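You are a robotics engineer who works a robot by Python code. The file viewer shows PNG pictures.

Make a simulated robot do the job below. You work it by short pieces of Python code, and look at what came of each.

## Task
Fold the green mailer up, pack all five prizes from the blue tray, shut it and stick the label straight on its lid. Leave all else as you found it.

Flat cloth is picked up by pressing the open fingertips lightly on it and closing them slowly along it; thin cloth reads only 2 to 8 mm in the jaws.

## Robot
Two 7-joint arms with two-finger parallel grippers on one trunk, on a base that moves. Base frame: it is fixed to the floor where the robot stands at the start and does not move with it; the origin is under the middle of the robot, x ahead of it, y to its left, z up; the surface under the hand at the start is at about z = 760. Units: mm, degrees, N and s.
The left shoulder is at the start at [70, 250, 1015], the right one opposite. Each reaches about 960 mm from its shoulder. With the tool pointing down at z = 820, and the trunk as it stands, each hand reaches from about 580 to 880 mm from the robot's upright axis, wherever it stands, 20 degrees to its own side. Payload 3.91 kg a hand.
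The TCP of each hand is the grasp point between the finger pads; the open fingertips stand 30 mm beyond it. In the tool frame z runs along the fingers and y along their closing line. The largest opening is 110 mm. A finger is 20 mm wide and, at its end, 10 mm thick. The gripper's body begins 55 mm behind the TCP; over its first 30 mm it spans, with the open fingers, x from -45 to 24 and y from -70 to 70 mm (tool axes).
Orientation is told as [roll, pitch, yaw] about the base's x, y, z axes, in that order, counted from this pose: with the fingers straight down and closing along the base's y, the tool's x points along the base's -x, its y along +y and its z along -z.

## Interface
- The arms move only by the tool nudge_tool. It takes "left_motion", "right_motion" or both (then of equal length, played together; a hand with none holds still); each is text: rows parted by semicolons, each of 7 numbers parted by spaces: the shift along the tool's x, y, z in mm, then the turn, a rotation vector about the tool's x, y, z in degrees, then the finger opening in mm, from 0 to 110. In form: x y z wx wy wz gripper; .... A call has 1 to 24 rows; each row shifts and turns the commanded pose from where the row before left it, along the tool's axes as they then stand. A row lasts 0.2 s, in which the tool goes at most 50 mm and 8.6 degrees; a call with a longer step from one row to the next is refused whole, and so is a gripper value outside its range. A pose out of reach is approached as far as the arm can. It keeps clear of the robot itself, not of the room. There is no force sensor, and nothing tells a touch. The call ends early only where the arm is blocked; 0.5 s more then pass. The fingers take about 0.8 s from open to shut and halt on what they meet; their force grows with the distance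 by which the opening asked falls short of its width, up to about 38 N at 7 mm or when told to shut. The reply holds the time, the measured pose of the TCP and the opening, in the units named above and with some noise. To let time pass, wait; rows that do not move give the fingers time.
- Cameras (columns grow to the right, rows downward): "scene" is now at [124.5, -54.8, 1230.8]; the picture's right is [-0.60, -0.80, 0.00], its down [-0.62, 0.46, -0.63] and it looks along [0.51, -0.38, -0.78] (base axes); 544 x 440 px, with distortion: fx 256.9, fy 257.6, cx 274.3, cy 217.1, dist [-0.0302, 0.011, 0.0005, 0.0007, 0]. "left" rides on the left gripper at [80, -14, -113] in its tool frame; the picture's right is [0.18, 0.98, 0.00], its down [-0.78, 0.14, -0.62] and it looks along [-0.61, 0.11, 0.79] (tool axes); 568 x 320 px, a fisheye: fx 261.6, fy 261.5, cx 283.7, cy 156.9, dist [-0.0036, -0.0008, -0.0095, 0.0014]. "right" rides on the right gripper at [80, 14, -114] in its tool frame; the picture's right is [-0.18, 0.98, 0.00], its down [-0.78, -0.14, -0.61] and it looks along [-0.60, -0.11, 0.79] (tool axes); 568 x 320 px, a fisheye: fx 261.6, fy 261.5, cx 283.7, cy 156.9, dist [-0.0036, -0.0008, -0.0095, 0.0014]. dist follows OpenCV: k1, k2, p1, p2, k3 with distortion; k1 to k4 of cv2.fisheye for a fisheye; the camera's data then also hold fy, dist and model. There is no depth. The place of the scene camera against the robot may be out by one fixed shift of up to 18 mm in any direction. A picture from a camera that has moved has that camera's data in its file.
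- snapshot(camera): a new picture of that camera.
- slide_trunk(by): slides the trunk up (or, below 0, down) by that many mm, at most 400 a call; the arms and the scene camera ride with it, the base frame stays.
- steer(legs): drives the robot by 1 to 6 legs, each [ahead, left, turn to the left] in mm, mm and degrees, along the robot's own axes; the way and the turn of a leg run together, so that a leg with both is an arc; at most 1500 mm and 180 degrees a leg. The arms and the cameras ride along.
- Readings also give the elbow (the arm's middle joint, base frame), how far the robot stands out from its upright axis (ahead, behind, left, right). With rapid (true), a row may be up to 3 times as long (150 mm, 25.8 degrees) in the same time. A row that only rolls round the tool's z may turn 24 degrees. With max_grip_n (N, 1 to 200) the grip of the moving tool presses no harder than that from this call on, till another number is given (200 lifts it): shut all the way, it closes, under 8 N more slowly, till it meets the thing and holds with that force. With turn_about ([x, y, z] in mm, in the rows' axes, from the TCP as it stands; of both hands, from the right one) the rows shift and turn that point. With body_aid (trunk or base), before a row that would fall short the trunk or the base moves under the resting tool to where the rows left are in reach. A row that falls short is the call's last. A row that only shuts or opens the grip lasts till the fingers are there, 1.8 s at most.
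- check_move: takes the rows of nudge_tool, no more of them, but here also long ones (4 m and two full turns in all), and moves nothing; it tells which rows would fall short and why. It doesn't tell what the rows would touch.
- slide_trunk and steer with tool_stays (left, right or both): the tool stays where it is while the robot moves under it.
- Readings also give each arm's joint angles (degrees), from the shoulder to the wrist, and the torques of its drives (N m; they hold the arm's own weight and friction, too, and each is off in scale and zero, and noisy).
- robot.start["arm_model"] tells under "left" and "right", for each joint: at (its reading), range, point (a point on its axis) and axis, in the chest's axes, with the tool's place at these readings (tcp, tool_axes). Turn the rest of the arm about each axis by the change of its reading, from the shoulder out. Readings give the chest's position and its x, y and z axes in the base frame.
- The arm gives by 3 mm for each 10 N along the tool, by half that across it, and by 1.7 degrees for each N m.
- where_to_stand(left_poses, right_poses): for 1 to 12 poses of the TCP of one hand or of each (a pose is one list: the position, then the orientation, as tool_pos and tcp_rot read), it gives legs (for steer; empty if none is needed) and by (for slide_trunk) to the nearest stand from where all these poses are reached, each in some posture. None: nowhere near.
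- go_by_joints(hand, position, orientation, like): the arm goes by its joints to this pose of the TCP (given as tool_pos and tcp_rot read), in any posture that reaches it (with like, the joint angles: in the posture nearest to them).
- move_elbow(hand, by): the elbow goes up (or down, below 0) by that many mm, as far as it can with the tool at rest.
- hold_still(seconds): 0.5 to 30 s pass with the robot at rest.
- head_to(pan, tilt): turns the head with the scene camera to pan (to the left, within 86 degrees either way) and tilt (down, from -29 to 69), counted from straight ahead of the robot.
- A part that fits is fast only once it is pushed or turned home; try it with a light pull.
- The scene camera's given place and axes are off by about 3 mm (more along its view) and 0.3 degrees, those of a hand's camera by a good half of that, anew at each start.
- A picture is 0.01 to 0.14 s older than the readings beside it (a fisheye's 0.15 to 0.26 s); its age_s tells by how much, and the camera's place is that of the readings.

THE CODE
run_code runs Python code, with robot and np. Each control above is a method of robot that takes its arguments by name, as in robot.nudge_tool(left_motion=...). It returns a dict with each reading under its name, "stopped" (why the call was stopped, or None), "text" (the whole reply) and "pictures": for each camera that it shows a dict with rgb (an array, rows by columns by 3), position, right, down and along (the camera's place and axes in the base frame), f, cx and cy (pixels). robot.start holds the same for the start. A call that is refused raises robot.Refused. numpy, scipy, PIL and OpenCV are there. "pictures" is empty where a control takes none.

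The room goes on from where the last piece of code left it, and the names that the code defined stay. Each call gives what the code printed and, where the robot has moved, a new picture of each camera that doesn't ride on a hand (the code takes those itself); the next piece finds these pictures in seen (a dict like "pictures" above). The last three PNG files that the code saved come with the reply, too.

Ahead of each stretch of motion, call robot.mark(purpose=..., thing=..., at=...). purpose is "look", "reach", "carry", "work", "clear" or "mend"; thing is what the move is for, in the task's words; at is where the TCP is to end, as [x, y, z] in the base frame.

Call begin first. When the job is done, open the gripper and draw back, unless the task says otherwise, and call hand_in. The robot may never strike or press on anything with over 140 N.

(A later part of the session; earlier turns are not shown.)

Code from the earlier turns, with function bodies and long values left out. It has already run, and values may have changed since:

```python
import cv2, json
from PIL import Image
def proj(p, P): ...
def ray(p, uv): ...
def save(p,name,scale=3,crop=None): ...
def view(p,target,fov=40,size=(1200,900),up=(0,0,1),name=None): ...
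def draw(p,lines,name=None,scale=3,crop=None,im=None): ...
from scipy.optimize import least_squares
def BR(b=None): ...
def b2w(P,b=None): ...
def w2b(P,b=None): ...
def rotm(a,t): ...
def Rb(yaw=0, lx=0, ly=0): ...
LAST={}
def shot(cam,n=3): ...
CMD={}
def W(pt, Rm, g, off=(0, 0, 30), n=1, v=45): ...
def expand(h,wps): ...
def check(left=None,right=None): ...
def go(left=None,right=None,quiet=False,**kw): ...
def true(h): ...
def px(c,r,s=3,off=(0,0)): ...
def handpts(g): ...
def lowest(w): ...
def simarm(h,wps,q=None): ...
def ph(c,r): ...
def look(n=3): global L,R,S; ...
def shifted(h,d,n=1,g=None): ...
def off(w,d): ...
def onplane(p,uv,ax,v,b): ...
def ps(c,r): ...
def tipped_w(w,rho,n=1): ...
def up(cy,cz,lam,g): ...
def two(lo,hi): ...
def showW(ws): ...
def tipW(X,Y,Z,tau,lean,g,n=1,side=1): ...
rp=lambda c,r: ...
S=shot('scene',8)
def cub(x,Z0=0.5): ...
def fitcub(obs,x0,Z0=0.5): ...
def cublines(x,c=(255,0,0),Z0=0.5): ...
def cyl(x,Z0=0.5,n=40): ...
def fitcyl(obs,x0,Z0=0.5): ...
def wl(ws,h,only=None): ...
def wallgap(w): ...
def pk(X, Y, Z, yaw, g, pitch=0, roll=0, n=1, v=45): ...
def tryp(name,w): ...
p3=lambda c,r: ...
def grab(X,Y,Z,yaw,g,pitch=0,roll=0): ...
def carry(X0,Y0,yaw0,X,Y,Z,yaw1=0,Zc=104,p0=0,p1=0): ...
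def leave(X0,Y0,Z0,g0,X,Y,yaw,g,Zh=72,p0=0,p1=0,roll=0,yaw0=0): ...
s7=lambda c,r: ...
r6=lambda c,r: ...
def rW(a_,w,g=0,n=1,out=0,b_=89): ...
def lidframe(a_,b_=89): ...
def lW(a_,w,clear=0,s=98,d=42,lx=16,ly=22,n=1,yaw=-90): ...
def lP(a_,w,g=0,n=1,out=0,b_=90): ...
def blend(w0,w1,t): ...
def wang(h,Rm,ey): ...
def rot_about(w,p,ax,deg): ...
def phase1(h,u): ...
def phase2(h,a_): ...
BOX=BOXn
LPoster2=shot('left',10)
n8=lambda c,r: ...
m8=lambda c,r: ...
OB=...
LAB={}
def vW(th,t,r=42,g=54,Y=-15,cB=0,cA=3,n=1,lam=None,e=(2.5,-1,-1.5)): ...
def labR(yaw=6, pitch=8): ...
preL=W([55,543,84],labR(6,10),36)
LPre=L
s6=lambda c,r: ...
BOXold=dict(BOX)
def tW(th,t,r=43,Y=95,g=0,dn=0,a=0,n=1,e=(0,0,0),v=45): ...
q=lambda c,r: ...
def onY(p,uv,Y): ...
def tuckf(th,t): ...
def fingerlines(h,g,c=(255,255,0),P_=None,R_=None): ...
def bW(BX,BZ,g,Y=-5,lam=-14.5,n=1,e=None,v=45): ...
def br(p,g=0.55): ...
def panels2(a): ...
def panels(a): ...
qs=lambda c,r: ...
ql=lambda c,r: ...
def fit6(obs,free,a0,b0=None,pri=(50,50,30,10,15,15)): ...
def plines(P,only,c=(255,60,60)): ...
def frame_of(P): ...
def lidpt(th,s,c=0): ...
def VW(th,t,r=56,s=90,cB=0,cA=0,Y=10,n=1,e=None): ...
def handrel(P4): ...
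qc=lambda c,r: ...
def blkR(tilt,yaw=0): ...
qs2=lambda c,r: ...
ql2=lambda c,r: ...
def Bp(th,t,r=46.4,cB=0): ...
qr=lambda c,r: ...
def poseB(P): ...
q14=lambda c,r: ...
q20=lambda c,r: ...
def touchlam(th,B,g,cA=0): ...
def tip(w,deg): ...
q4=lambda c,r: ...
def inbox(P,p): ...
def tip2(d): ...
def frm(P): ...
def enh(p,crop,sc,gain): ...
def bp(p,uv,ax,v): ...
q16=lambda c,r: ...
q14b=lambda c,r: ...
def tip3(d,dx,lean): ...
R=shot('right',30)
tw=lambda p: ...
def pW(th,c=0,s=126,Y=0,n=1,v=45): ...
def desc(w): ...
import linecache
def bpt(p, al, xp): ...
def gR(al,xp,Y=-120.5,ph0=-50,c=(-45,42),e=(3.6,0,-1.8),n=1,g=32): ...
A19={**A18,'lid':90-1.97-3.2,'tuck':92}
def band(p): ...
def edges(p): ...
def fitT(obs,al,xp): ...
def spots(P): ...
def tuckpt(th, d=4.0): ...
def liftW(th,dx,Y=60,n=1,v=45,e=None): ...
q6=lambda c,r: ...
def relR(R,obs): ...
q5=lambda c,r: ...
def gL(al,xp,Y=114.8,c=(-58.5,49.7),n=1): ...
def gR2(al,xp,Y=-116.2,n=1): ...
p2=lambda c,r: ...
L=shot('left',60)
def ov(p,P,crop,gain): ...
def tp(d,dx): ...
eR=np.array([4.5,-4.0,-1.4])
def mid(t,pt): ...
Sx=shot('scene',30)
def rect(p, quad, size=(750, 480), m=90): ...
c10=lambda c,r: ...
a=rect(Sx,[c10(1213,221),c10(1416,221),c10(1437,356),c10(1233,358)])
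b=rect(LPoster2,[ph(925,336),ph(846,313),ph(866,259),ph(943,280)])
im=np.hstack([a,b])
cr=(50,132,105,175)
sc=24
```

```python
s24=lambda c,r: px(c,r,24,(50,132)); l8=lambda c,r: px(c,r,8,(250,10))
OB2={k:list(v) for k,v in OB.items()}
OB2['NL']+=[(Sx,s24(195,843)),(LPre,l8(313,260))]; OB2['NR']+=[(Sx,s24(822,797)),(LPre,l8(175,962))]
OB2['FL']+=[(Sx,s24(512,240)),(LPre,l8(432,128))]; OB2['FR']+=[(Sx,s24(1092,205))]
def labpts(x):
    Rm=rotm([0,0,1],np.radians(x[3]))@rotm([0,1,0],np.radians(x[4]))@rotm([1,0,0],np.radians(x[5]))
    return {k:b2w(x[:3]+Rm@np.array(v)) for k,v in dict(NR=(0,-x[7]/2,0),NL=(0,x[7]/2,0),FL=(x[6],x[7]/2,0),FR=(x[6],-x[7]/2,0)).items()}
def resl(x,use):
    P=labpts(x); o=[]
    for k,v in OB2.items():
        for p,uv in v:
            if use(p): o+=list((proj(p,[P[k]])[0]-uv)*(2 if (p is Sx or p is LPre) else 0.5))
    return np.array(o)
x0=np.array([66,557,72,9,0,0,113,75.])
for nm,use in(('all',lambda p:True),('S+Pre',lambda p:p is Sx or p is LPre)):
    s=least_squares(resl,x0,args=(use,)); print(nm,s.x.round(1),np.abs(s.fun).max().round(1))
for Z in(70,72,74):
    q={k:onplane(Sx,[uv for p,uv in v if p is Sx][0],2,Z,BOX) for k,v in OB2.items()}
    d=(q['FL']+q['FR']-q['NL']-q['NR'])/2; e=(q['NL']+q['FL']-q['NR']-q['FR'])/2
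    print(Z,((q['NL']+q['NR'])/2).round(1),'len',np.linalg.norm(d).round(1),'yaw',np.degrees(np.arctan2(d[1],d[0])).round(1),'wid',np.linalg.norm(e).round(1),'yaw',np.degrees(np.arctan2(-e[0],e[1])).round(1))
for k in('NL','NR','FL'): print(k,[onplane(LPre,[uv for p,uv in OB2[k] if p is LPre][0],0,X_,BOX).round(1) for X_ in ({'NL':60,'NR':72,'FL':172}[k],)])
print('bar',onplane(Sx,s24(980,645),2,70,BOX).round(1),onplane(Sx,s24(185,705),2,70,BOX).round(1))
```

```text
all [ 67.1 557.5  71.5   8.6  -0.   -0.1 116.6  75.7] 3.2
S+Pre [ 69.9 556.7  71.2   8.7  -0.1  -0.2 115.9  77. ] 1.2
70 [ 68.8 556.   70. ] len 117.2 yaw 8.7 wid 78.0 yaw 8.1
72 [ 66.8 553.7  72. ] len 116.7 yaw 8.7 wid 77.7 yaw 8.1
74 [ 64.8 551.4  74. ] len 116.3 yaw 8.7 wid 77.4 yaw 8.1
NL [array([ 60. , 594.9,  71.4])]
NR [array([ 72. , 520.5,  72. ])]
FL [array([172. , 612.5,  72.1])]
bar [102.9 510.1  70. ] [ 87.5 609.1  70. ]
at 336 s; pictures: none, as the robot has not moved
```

```python
LN0=np.array([68.0,556.5,71.5]); LY=8.6; LD=np.array([np.cos(np.radians(LY)),np.sin(np.radians(LY)),0])
def labR2(yaw,pitch,side): return labR(yaw,pitch)@rotm([0,0,1],0 if side>0 else np.pi)
for side in(1,-1):
    pre=W(LN0-22*LD+[0,0,1.5],labR2(LY,3,side),26); gr=W(LN0+16*LD,labR2(LY,3,side),26)
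    cur=dict(CMD['left'])
    def mid(t,pt,g): return W(np.array(pt,float),BR().T@blend(cur,pre,t),g)
    seqL=[mid(.12,[-48,185,88],8),mid(.45,[-35,330,112],14),mid(.8,[-10,480,102],22),mid(.97,[22,540,80],26),pre,gr]
    car=[W([40,545,110],labR2(LY,6,side),0),W([-30,330,125],labR2(4,10,side),0),W([-42,100,120],labR2(0,12,side),0),W([-42,-19,95],labR2(0,12,side),0)]
    sm=simarm('left',seqL+car); E=expand('left',seqL+car)
    print('side',side,len(expand('left',seqL)))
    for o,p in list(zip(sm,E))[::2]:
        H=w2b(p['P']+handpts(p['g'])@p['R'].T,BOXold); print('  ',o[0],o[1],o[2],'elb',o[3],'low',o[4],'Ymax',H[:,1].max().round(0))
```

```text
side 1 19
   0 [  81.   57. -128.   89. -148.  -52.   34.] 0.0 elb [-337.  509.  354.] low 36 Ymax 439.0
   2 [  76.   62. -123.   90. -142.  -55.   38.] 0.0 elb [-374.  528.  343.] low 26 Ymax 476.0
   4 [  71.   66. -118.   90. -134.  -59.   43.] 0.0 elb [-403.  540.  334.] low 2 Ymax 516.0
   6 [  68.   69. -116.   90. -125.  -61.   47.] 0.0 elb [-425.  548.  334.] low -11 Ymax 546.0
   8 [  66.   72. -115.   90. -115.  -62.   52.] 0.0 elb [-441.  553.  335.] low -18 Ymax 566.0
   10 [  64.   73. -114.   90. -104.  -62.   57.] 0.0 elb [-453.  557.  336.] low -19 Ymax 578.0
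   12 [  64.   75. -113.   90.  -93.  -58.   62.] 0.0 elb [-465.  561.  341.] low -6 Ymax 603.0
   14 [  64.   76. -111.   90.  -81.  -53.   66.] 0.0 elb [-467.  561.  343.] low 13 Ymax 621.0
   16 [  65.   75. -110.   87.  -68.  -46.   67.] 0.0 elb [-459.  559.  342.] low 19 Ymax 633.0
   18 [  66.   67. -108.   76.  -65.  -41.   71.] 0.0 elb [-413.  542.  326.] low 14 Ymax 642.0
   20 [  70.   77. -108.   90.  -57.  -37.   60.] 0.0 elb [-467.  563.  358.] low 57 Ymax 631.0
   22 [  71.   78. -109.  102.  -48.  -42.   47.] 0.0 elb [-475.  565.  361.] low 64 Ymax 565.0
   24 [  71.   77. -110.  113.  -41.  -49.   37.] 0.0 elb [-470.  564.  360.] low 72 Ymax 498.0
   26 [  71.   74. -111.  121.  -35.  -57.   29.] 0.0 elb [-451.  559.  352.] low 79 Ymax 432.0
   28 [  70.   66. -111.  125.  -31.  -66.   23.] 0.0 elb [-399.  538.  332.] low 78 Ymax 359.0
   30 [  69.   55. -110.  127.  -27.  -76.   19.] 0.0 elb [-343.  503.  306.] low 78 Ymax 287.0
   32 [  67.   44. -108.  126.  -24.  -84.   15.] 0.0 elb [-290.  452.  278.] low 77 Ymax 215.0
   34 [  62.   32. -105.  121.  -24.  -91.   12.] 0.0 elb [-253.  381.  234.] low 60 Ymax 136.0
side -1 17
   0 [  88.   57. -133.   93. -151.  -45.   29.] 0.0 elb [-337.  512.  379.] low 48 Ymax 440.0
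   2 [  95.   65. -135.  100. -153.  -33.   23.] 0.1 elb [-387.  539.  402.] low 78 Ymax 476.0
   4 [  99.   73. -136.  104. -154.  -23.   15.] 0.1 elb [-436.  558.  408.] low 86 Ymax 513.0
   6 [  99.   80. -133.  106. -151.  -14.    2.] 0.2 elb [-483.  569.  401.] low 90 Ymax 540.0
   8 [  73.   84. -105.  105. -115.   -8.  -44.] 0.0 elb [-515.  572.  379.] low 79 Ymax 557.0
   10 [ 64.  85. -99. 103. -75. -17. -93.] 0.0 elb [-520.  573.  373.] low 66 Ymax 569.0
   12 [  62.   82. -100.   97.  -67.  -29. -107.] 0.0 elb [-503.  570.  362.] low 48 Ymax 572.0
   14 [  60.   76. -101.   89.  -65.  -40. -113.] 0.0 elb [-472.  562.  341.] low 25 Ymax 574.0
   16 [  61.   68. -100.   76.  -66.  -39. -110.] 0.0 elb [-421.  543.  315.] low 14 Ymax 584.0
   18 [  64.   77. -100.   90.  -57.  -36. -122.] 0.0 elb [-472.  563.  350.] low 57 Ymax 573.0
   20 [  64.   78. -101.  102.  -48.  -41. -135.] 0.0 elb [-480.  566.  354.] low 64 Ymax 506.0
   22 [  65.   78. -103.  113.  -41.  -48. -145.] 0.0 elb [-476.  564.  352.] low 72 Ymax 440.0
   24 [  69.   74. -109.  121.  -35.  -56. -152.] 0.0 elb [-453.  559.  350.] low 79 Ymax 375.0
   26 [  77.   64. -120.  125.  -31.  -68. -154.] 0.0 elb [-385.  535.  349.] low 78 Ymax 304.0
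   28 [  80.   52. -124.  127.  -26.  -80. -154.] 0.0 elb [-310.  490.  347.] low 78 Ymax 234.0
   30 [  81.   39. -125.  126.  -19.  -89. -153.] 0.0 elb [-246.  426.  341.] low 77 Ymax 164.0
   32 [  79.   25. -124.  121.  -14.  -96. -152.] 0.0 elb [-198.  344.  320.] low 60 Ymax 85.0
at 336 s; pictures: none, as the robot has not moved
```

```python
def hR(psi,p,rho): return labR(psi,p)@rotm([0,0,1],np.radians(rho))
Rc=BR().T@CMD['left']['R']; z_=Rc[:,2]; psi0=np.degrees(np.arctan2(z_[1],z_[0])); p0=-np.degrees(np.arcsin(z_[2])); M_=labR(psi0,p0).T@Rc; rho0=np.degrees(np.arctan2(M_[1,0],M_[0,0])); print(psi0,p0,rho0)
ePre=np.array([3.5,-1.0,1.0])
pre=W(LN0-20*LD+[0,0,1.0]+ePre,hR(LY,3,0),26)
from scipy.interpolate import CubicSpline, PchipInterpolator
t0=w2b(CMD['left']['P']+CMD['left']['R']@[0,0,30]); tE=w2b(pre['P']+pre['R']@[0,0,30])
ts=[0,.12,.3,.55,.78,.9,1]; pts=[t0,[-50,178,76],[-46,262,98],[-28,408,104],[2,522,88],[26,548,78],tE]
sp=PchipInterpolator(ts,np.array(pts,float)); pit=PchipInterpolator([0,.4,.8,1],[p0,11,7,3])
N_=16; seqL=[]
for i in range(1,N_+1):
    t=i/N_; seqL.append(W(sp(t),hR(psi0+(LY-psi0)*t,float(pit(t)),rho0*(1-t)),7+19*min(1,t*1.3),v=49))
E=expand('left',seqL); print(len(E))
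for o,p in zip(simarm('left',seqL),E):
    H=w2b(p['P']+handpts(p['g'])@p['R'].T,BOXold); print('  ',o[0],w2b(p['P']+p['R']@[0,0,30]).round(0),o[1],'elbOld',w2b(b2w(o[3]),BOXold).round(0),'low',o[4],'Ymax',H[:,1].max().round(0))
check(left=seqL)
rWait=W(np.array([38,-105,128])+eR,Rb(90,0,0),8)
seqR=[shifted('right',[0,-4,24]),W(np.array([10,-55,120])+eR,Rb(90,-2,0),20),rWait]
print(simarm('right',seqR)[-1]); check(right=seqR)
```

```text
-77.08011960273176 9.189227200985309 94.4892264367156
32
   0 [-48. 158.  61.] [  84.   55. -131.   90. -150.  -49.   34.] elbOld [-300.  520.  362.] low 34 Ymax 430.0
   1 [-49. 163.  67.] [  84.   57. -130.   93. -149.  -46.   36.] elbOld [-311.  528.  366.] low 40 Ymax 435.0
   2 [-49. 171.  72.] [  84.   59. -129.   95. -148.  -43.   38.] elbOld [-324.  537.  367.] low 44 Ymax 441.0
   3 [-50. 179.  77.] [  84.   61. -128.   97. -147.  -41.   40.] elbOld [-336.  546.  368.] low 49 Ymax 447.0
   4 [-50. 192.  81.] [  84.   64. -127.   98. -146.  -39.   43.] elbOld [-350.  554.  369.] low 53 Ymax 455.0
   5 [-49. 204.  86.] [  84.   66. -126.   99. -145.  -37.   45.] elbOld [-362.  561.  370.] low 57 Ymax 463.0
   6 [-48. 220.  90.] [  84.   68. -125.  100. -144.  -36.   48.] elbOld [-376.  568.  371.] low 61 Ymax 474.0
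   7 [-48. 236.  94.] [  84.   70. -125.  101. -144.  -35.   51.] elbOld [-389.  574.  372.] low 65 Ymax 484.0
   8 [-47. 252.  96.] [  83.   72. -123.  101. -143.  -34.   53.] elbOld [-402.  579.  372.] low 67 Ymax 498.0
   9 [-46. 269.  99.] [  82.   74. -122.  101. -142.  -33.   56.] elbOld [-414.  583.  373.] low 68 Ymax 511.0
   10 [-44. 286. 100.] [  81.   76. -121.  101. -140.  -33.   58.] elbOld [-425.  587.  373.] low 66 Ymax 525.0
   11 [-42. 304. 101.] [  81.   77. -120.  101. -139.  -32.   60.] elbOld [-434.  590.  373.] low 66 Ymax 539.0
   12 [-40. 323. 102.] [  80.   78. -119.  100. -138.  -32.   63.] elbOld [-442.  592.  373.] low 64 Ymax 553.0
   13 [-38. 342. 103.] [  79.   79. -118.   99. -136.  -31.   65.] elbOld [-450.  595.  374.] low 63 Ymax 566.0
   14 [-35. 361. 103.] [  78.   80. -117.   99. -134.  -31.   67.] elbOld [-457.  596.  374.] low 62 Ymax 579.0
   15 [-33. 380. 104.] [  78.   81. -117.   98. -132.  -31.   69.] elbOld [-462.  598.  375.] low 61 Ymax 591.0
   16 [-30. 397. 104.] [  78.   82. -117.   97. -129.  -31.   70.] elbOld [-466.  598.  375.] low 59 Ymax 601.0
   17 [-27. 415. 104.] [  77.   82. -117.   96. -126.  -31.   71.] elbOld [-469.  599.  376.] low 57 Ymax 610.0
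   18 [-23. 432. 103.] [  77.   82. -116.   95. -122.  -32.   72.] elbOld [-470.  599.  375.] low 54 Ymax 619.0
   19 [-20. 450. 101.] [  76.   82. -116.   93. -119.  -32.   73.] elbOld [-470.  599.  375.] low 52 Ymax 627.0
   20 [-16. 467.  99.] [  75.   82. -116.   92. -116.  -33.   74.] elbOld [-469.  598.  373.] low 48 Ymax 633.0
   21 [-12. 484.  96.] [  75.   82. -116.   90. -112.  -34.   75.] elbOld [-467.  598.  372.] low 44 Ymax 640.0
   22 [ -7. 498.  93.] [  74.   81. -115.   89. -108.  -34.   75.] elbOld [-463.  597.  370.] low 40 Ymax 650.0
   23 [ -3. 512.  90.] [  73.   80. -115.   88. -104.  -35.   75.] elbOld [-460.  596.  368.] low 36 Ymax 659.0
   24 [  2. 522.  88.] [  72.   80. -115.   87.  -99.  -35.   75.] elbOld [-455.  595.  365.] low 33 Ymax 663.0
   25 [  8. 531.  85.] [  71.   79. -114.   86.  -94.  -36.   74.] elbOld [-450.  594.  362.] low 29 Ymax 666.0
   26 [ 14. 538.  82.] [  70.   78. -114.   85.  -89.  -37.   74.] elbOld [-444.  591.  359.] low 26 Ymax 666.0
   27 [ 20. 545.  80.] [  70.   77. -113.   84.  -84.  -38.   73.] elbOld [-439.  589.  355.] low 23 Ymax 665.0
   28 [ 28. 548.  78.] [  69.   75. -112.   84.  -79.  -39.   72.] elbOld [-431.  586.  351.] low 21 Ymax 659.0
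   29 [ 35. 550.  76.] [  68.   74. -112.   83.  -73.  -40.   71.] elbOld [-424.  584.  346.] low 19 Ymax 652.0
   30 [ 43. 552.  75.] [  67.   73. -111.   83.  -68.  -42.   70.] elbOld [-415.  580.  341.] low 17 Ymax 645.0
   31 [ 52. 553.  74.] [  67.   71. -110.   82.  -64.  -43.   69.] elbOld [-406.  576.  336.] low 16 Ymax 638.0
32 rows: every row is in reach
(4, array([  99.,   17., -113.,   81.,  103.,  -72.,  -28.]), np.float64(0.0), array([-141., -410.,  460.]), 127)
5 rows: every row is in reach
at 336 s; pictures: scene
```

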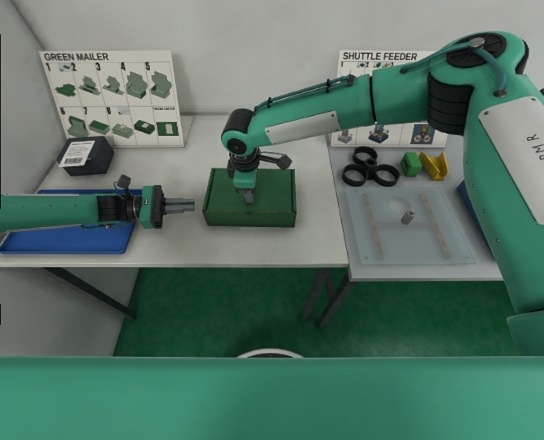

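```python
pts=[t0,[-50,174,76],[-46,250,98],[-30,385,104],[-2,505,90],[22,543,79],tE]
sp=PchipInterpolator(ts,np.array(pts,float))
N_=17; seqL=[]
for i in range(1,N_+1):
    t=i/N_; seqL.append(W(sp(t),hR(psi0+(LY-psi0)*t,float(pit(t)),rho0*(1-t)),7+19*min(1,t*1.3),v=49))
E=expand('left',seqL); print(len(E),max(w2b(p['P']+handpts(p['g'])@p['R'].T,BOXold)[:,1].max() for p in E),min(lowest(p) for p in E))
assert len(E)<=20
robot.mark(purpose='reach',thing='label',at=pre['P'].tolist())
r=go(left=seqL,right=seqR)
look(10); LP16=L; SP16=S; RP16=R
save(br(S,0.8),'s.png',4,(0,100,330,280)); save(br(L,0.8),'l.png',2.5); save(br(R,0.8),'r.png',2)
```

```text
17 657.6309965350766 16.033525125866618
t 341.0 rows 17
 left: tip [ 52.3 555.   73.7] err [0.6 2.5 0.1] [-0.3 -0.1 -0. ] rd [-2.2  0.6 -0.1] gap 25.4 q [  72.   71. -118.   82.  -63.  -46.   71.] tau [14.8  5.5  7.9  1.  -0.3 -0.8  0.2] elb [-431.  548.  344.]
 right: tip [  38.3 -106.5  129.6] err [-4.1  2.5  3. ] [ 0.   0.2 -0.2] rd [-1.9  1.2  2.5] gap 8.0 q [ 100.   18. -114.   82.  103.  -71.  -28.] tau [24.8 -0.4  9.  -1.8  0.1 -0.1 -0. ] elb [-144. -411.  463.]
at 341 s; pictures: scene, s.png, l.png, r.png
```

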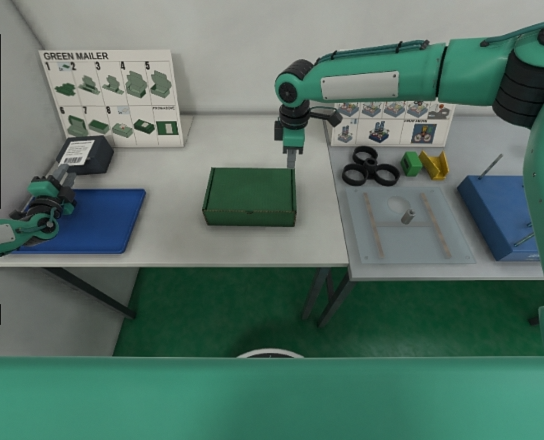

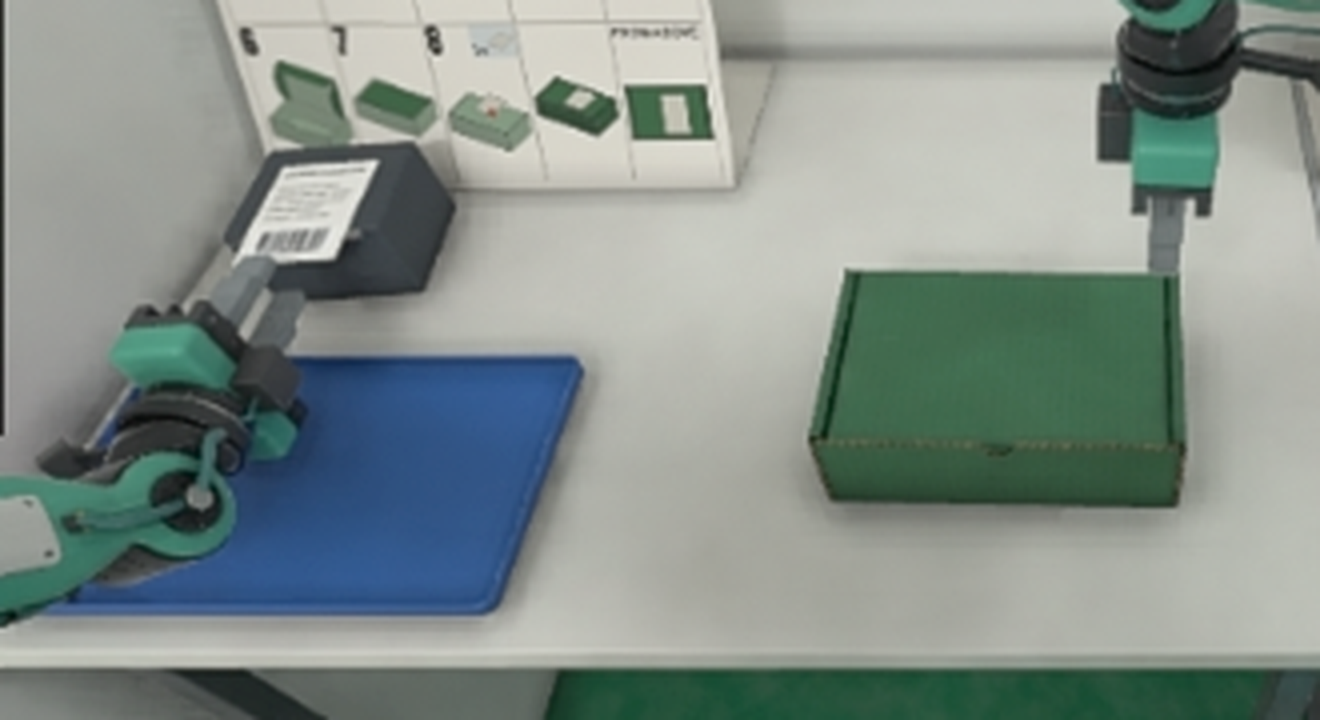

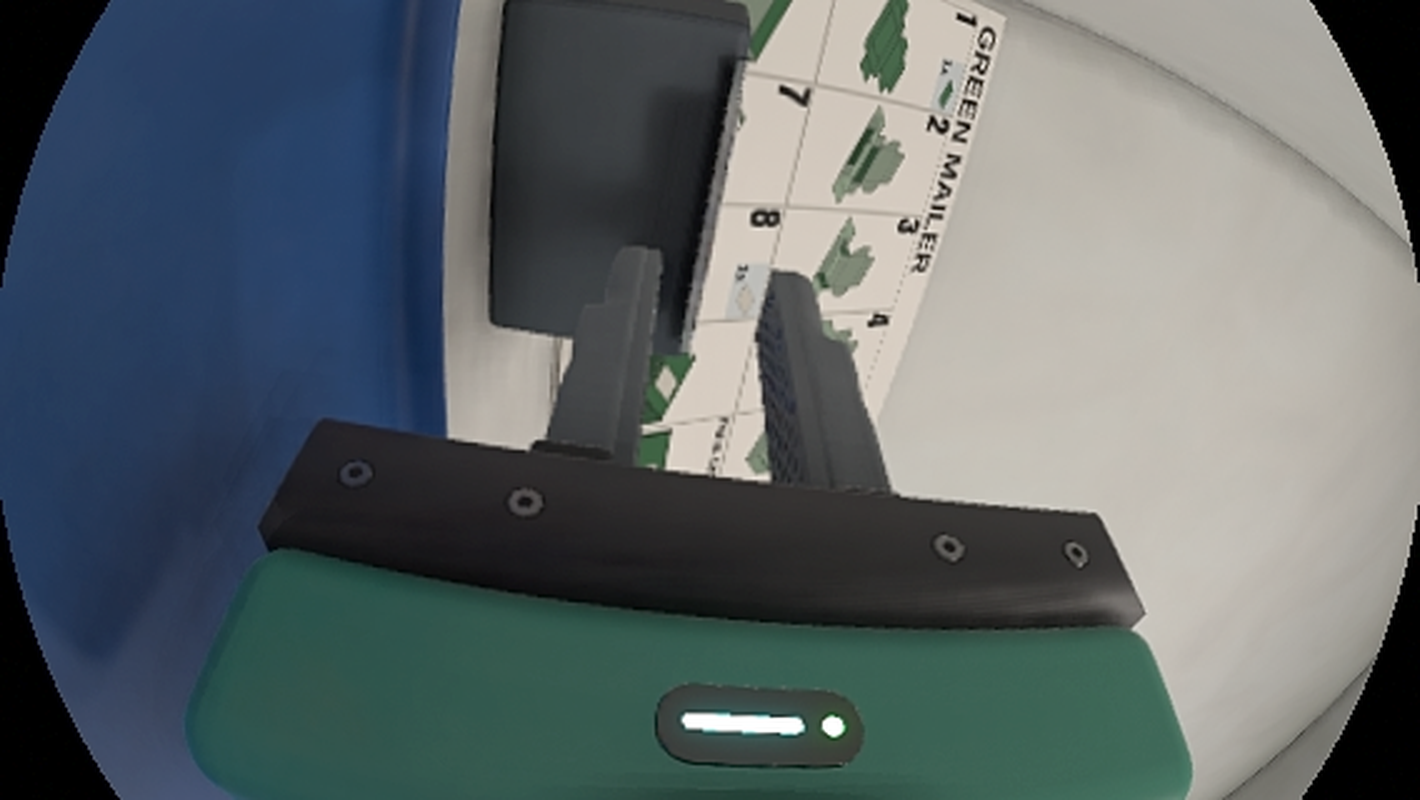

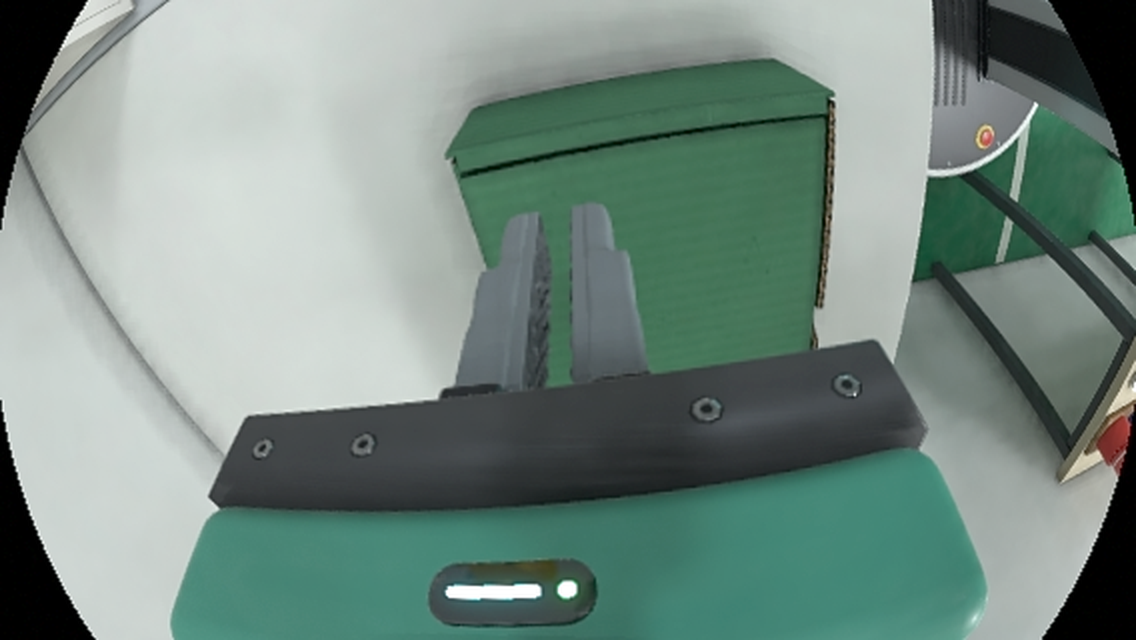

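```python
Pq=labpts(np.array([68,556.5,71.5,8.6,0,0,116,76.])); ls=[(np.array([Pq[k] for k in('NR','NL','FL','FR','NR')]),(255,0,0))]
Pl_,Rl_=true('left')
a=draw(br(L,0.7),ls+fingerlines('left',25.4,P_=Pl_,R_=Rl_),None,6,(230,5,350,155)); b=draw(br(L,0.7),[],None,6,(230,5,350,155))
Image.fromarray(np.hstack([a,b])).save('a.png')
draw(br(S,0.8),ls+fingerlines('left',25.4,P_=Pl_,R_=Rl_),'b.png',12,(25,130,125,210))
print(w2b(L['position']),[((Pq[k]-Pl_)@Rl_).round(1) for k in('NR','NL','FL','FR')])
```

```text
[-100.73  609.91   66.3 ] [array([-38.8,  -1.6,  45.8]), array([37.2, -1.2, 45.8]), array([ 37.2,   4.7, 161.7]), array([-38.8,   4.3, 161.7])]
at 341 s; pictures: a.png, b.png
```

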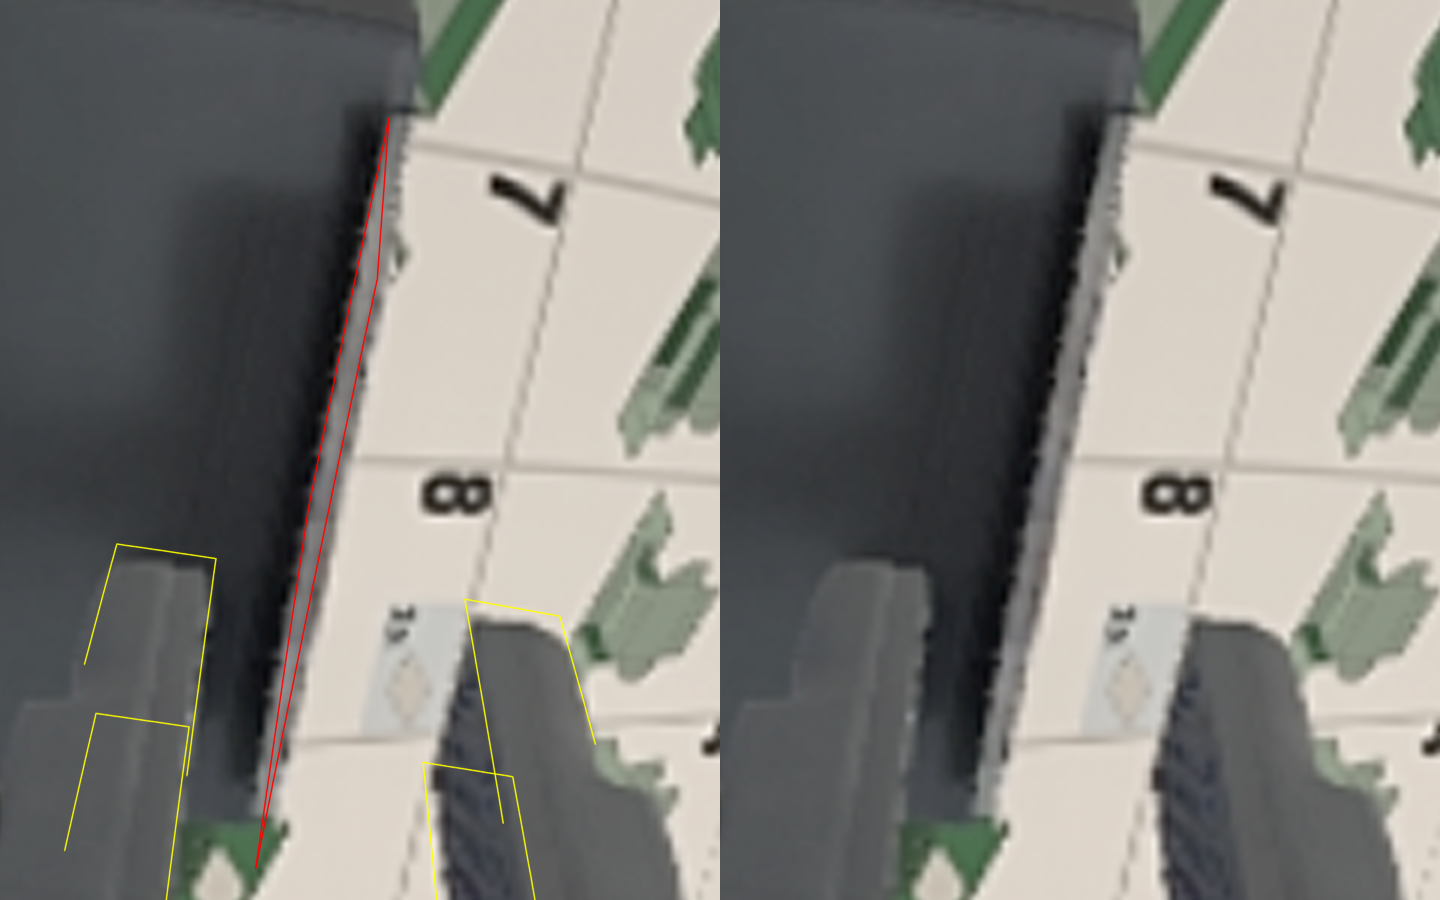

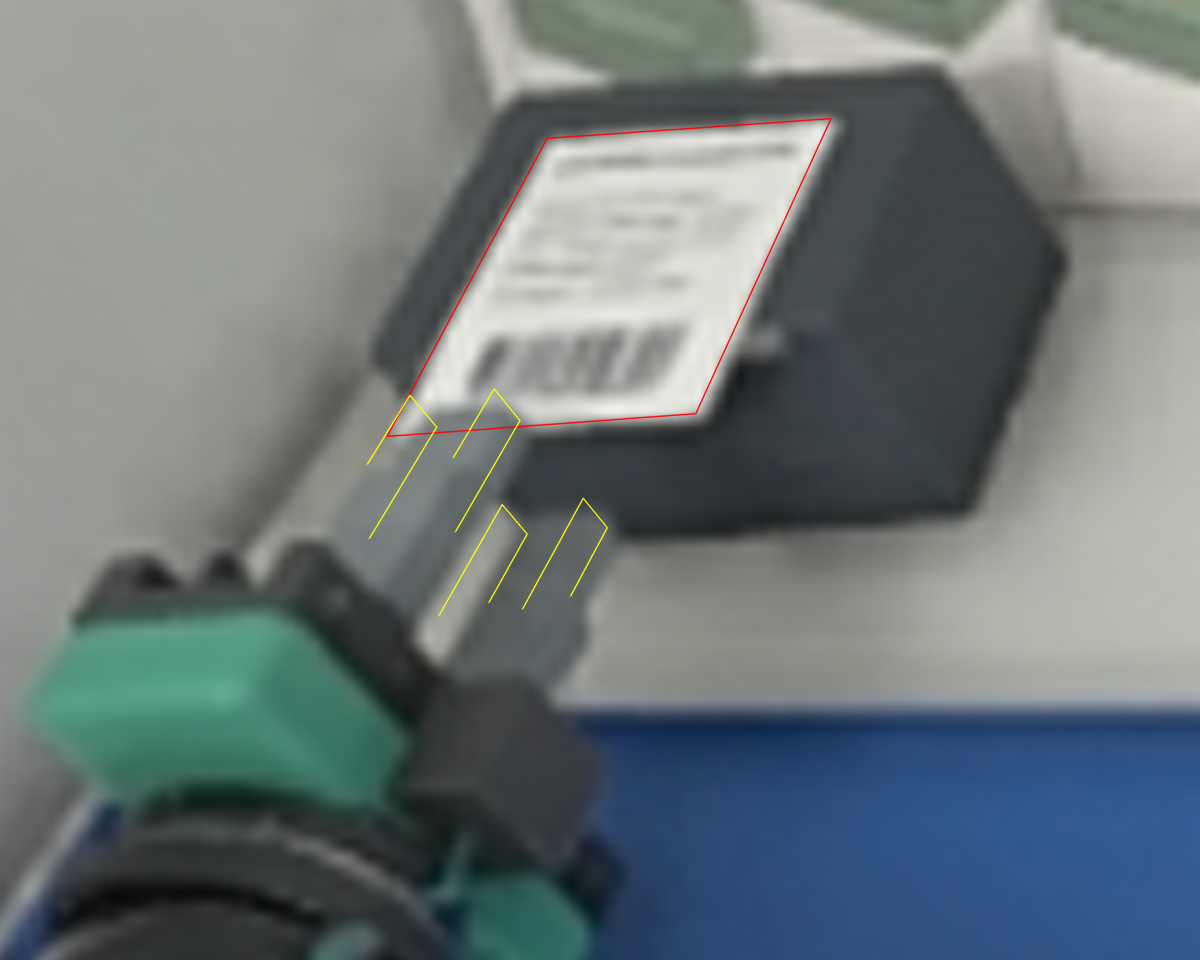

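```python
tC=w2b(CMD['left']['P']+CMD['left']['R']@[0,0,30])
tG=tC+35*LD+[0,-0.5,-1.2]
g1=W(tC+22*LD+[0,-0.3,-0.9],hR(LY,2.4,0),20); g2=W(tG,hR(LY,2,0),13); g3=W(tG,hR(LY,2,0),0)
robot.mark(purpose='reach',thing='label',at=g2['P'].tolist())
r=go(left=[g1,g2,g3],max_grip_n=15)
print(LAST['left_finger_gap'])
if not r['stopped']:
    p1=W(tG-4*LD+[0,0,5],hR(LY,4,0),0); p2_=W(tG-12*LD+[0,0,11],hR(LY,6.5,0),0)
    robot.mark(purpose='work',thing='label',at=p2_['P'].tolist())
    r=go(left=[p1,p2_])
look(8); LP17=L; SP17=S
draw(br(S,0.8),ls,'s.png',12,(25,130,125,210)); save(br(L,0.8),'l.png',2.5)
```

```text
t 342.4 rows 3
 left: tip [ 85.7 558.5  72.7] err [-0.7  1.3  0.2] [-0.1 -0.4 -0.2] rd [-3.5  0.5  0.3] gap 0.1 q [  71.   66. -116.   76.  -64.  -45.   74.] tau [15.4  5.5  8.4  1.4 -0.2 -0.8  0.2] elb [-403.  539.  333.]
 right: tip [  38.2 -106.5  129.7] err [-4.2  2.5  3.1] [ 0.   0.2 -0.2] rd [-2.   1.2  2.6] gap 8.0 q [ 100.   18. -114.   82.  103.  -71.  -28.] tau [24.5 -0.3  8.6 -2.   0.1 -0.  -0. ] elb [-144. -411.  463.]
0.1
t 343.3 rows 2
 left: tip [ 75.4 558.   84.5] err [0.9 2.6 1. ] [-0.2 -0.6 -0.1] rd [-3.   1.2  0.1] gap 0.3 q [  74.   70. -116.   81.  -60.  -39.   69.] tau [15.1  5.1  8.4  0.7 -0.2 -0.9  0.1] elb [-425.  548.  348.]
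 right: tip [  38.3 -106.5  129.6] err [-4.1  2.5  3. ] [ 0.   0.2 -0.2] rd [-1.9  1.2  2.6] gap 8.0 q [ 100.   18. -114.   82.  104.  -71.  -28.] tau [24.6 -0.5  8.4 -2.   0.2 -0.1 -0. ] elb [-144. -411.  463.]
at 343 s; pictures: scene, r.png, s.png, l.png
```

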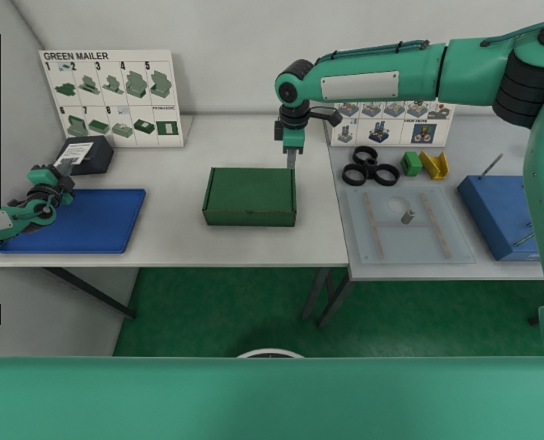

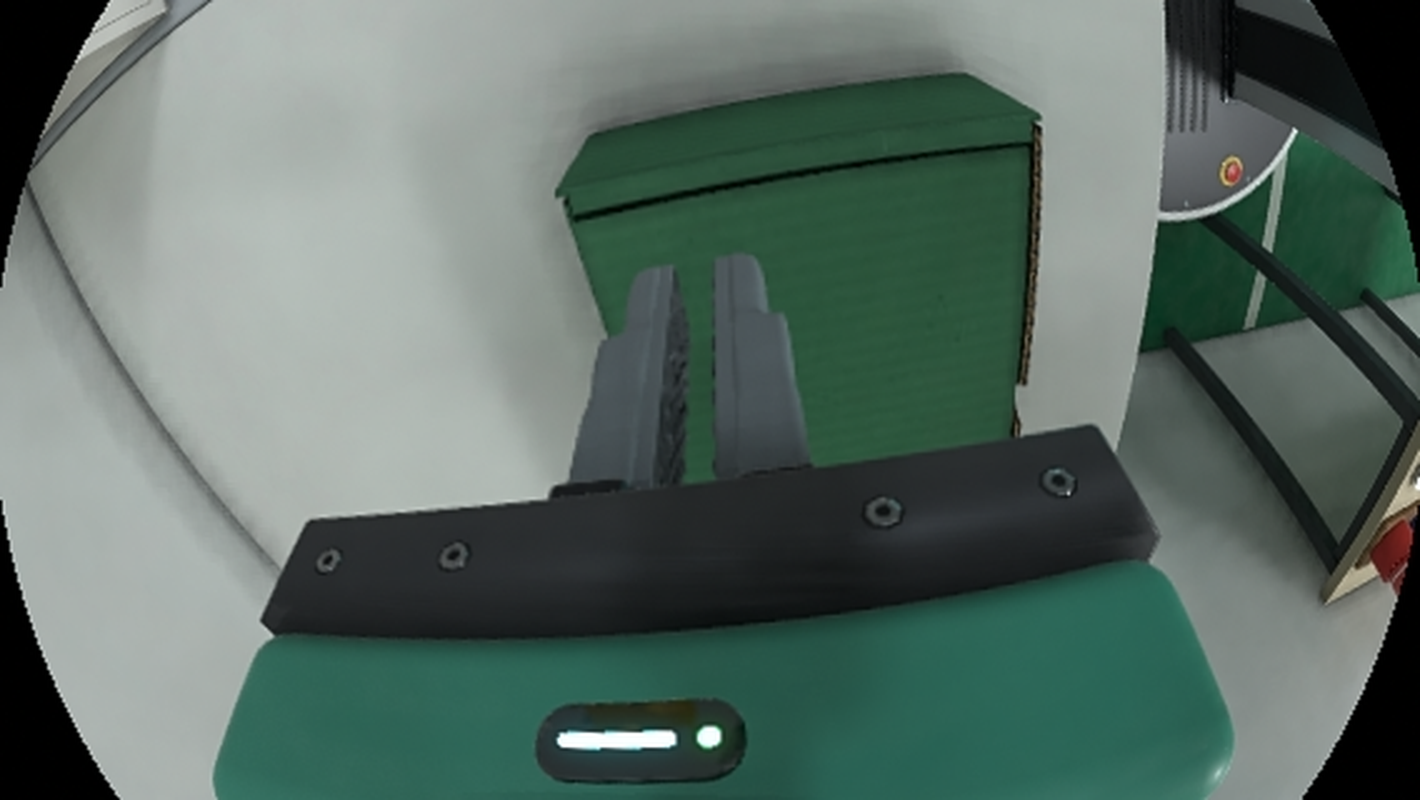

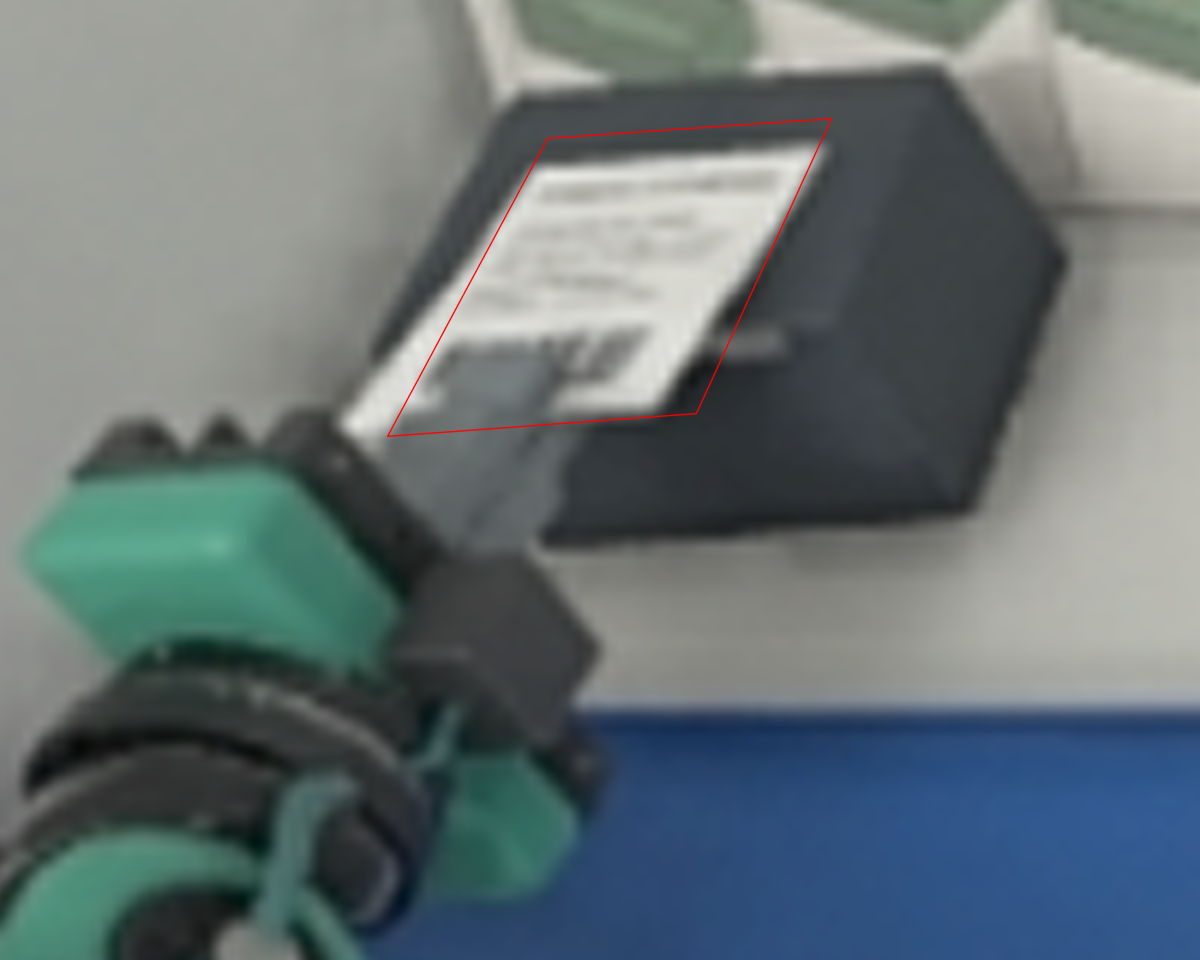

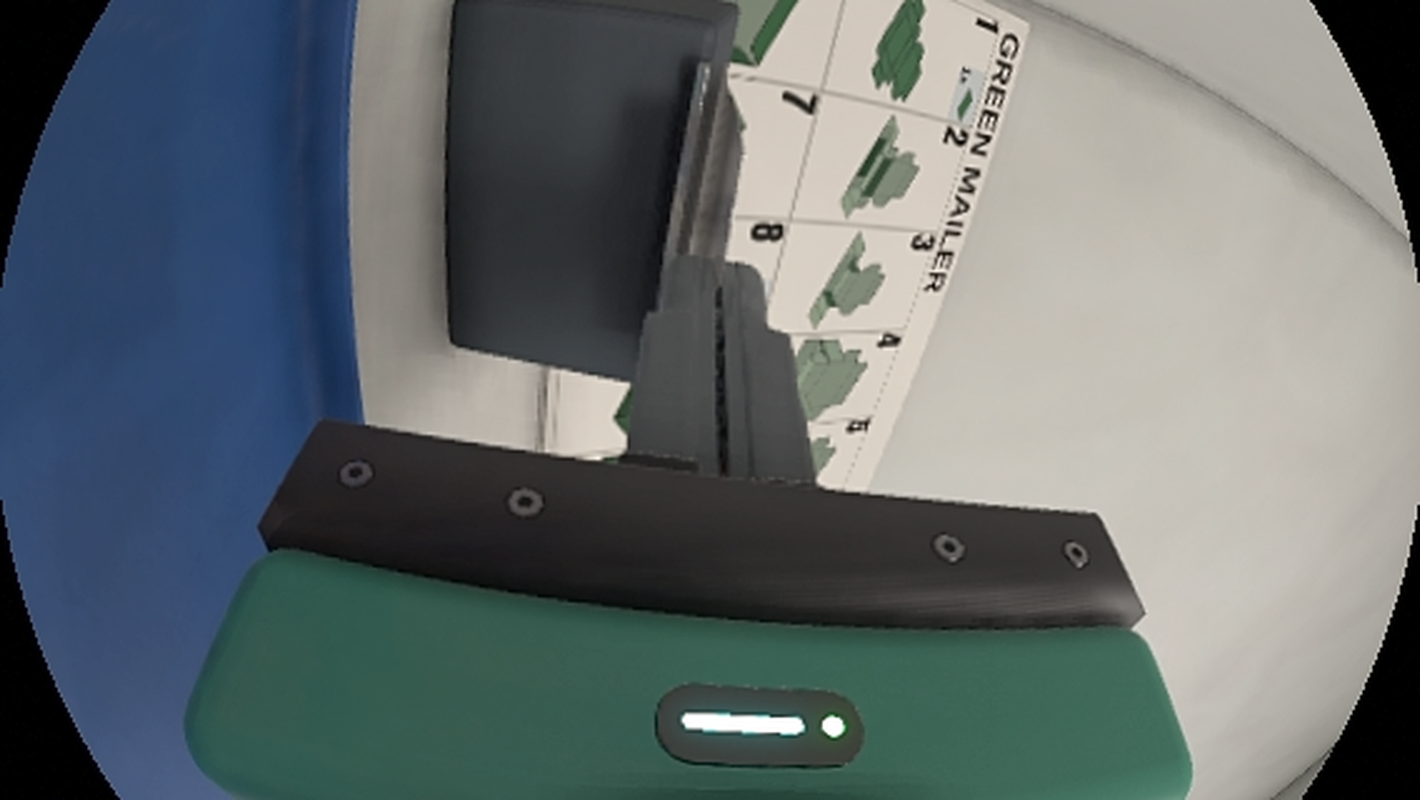

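```python
cs=[([58,552,108],8.3,6),([30,535,132],7.5,5),([2,495,144],6,4),([-20,420,146],4,4),([-36,300,144],1.5,4),([-42,185,140],0,4)]
seqL=[W(np.array(p,float),hR(y,pt,0),0) for p,y,pt in cs]
check(left=seqL)
robot.mark(purpose='carry',thing='label',at=seqL[-1]['P'].tolist())
r=go(left=seqL)
look(8); LP18=L; SP18=S
save(br(S,0.8),'s.png',7,(120,120,320,260)); save(br(L,0.8),'l.png',2.5); save(br(R,0.8),'r.png',2)
```

```text
12 rows: every row is in reach
t 346.3 rows 12
 left: tip [-41.7 186.1 140.2] err [0.3 1.1 0.1] [-0.4 -0.3  0. ] rd [-2.6 -2.6 -0.3] gap 0.3 q [  72.   56. -117.  127.  -38.  -79.   25.] tau [14.7  2.9  7.4  6.5 -1.  -0.4  0.1] elb [-345.  503.  319.]
 right: tip [  37.8 -106.1  129.9] err [-4.6  2.9  3.3] [ 0.   0.2 -0.2] rd [-2.5  1.6  2.8] gap 8.0 q [ 100.   17. -114.   82.  103.  -71.  -27.] tau [24.5 -0.   8.6 -2.1  0.1 -0.1 -0. ] elb [-144. -413.  466.]
at 346 s; pictures: scene, s.png, l.png, r.png
```

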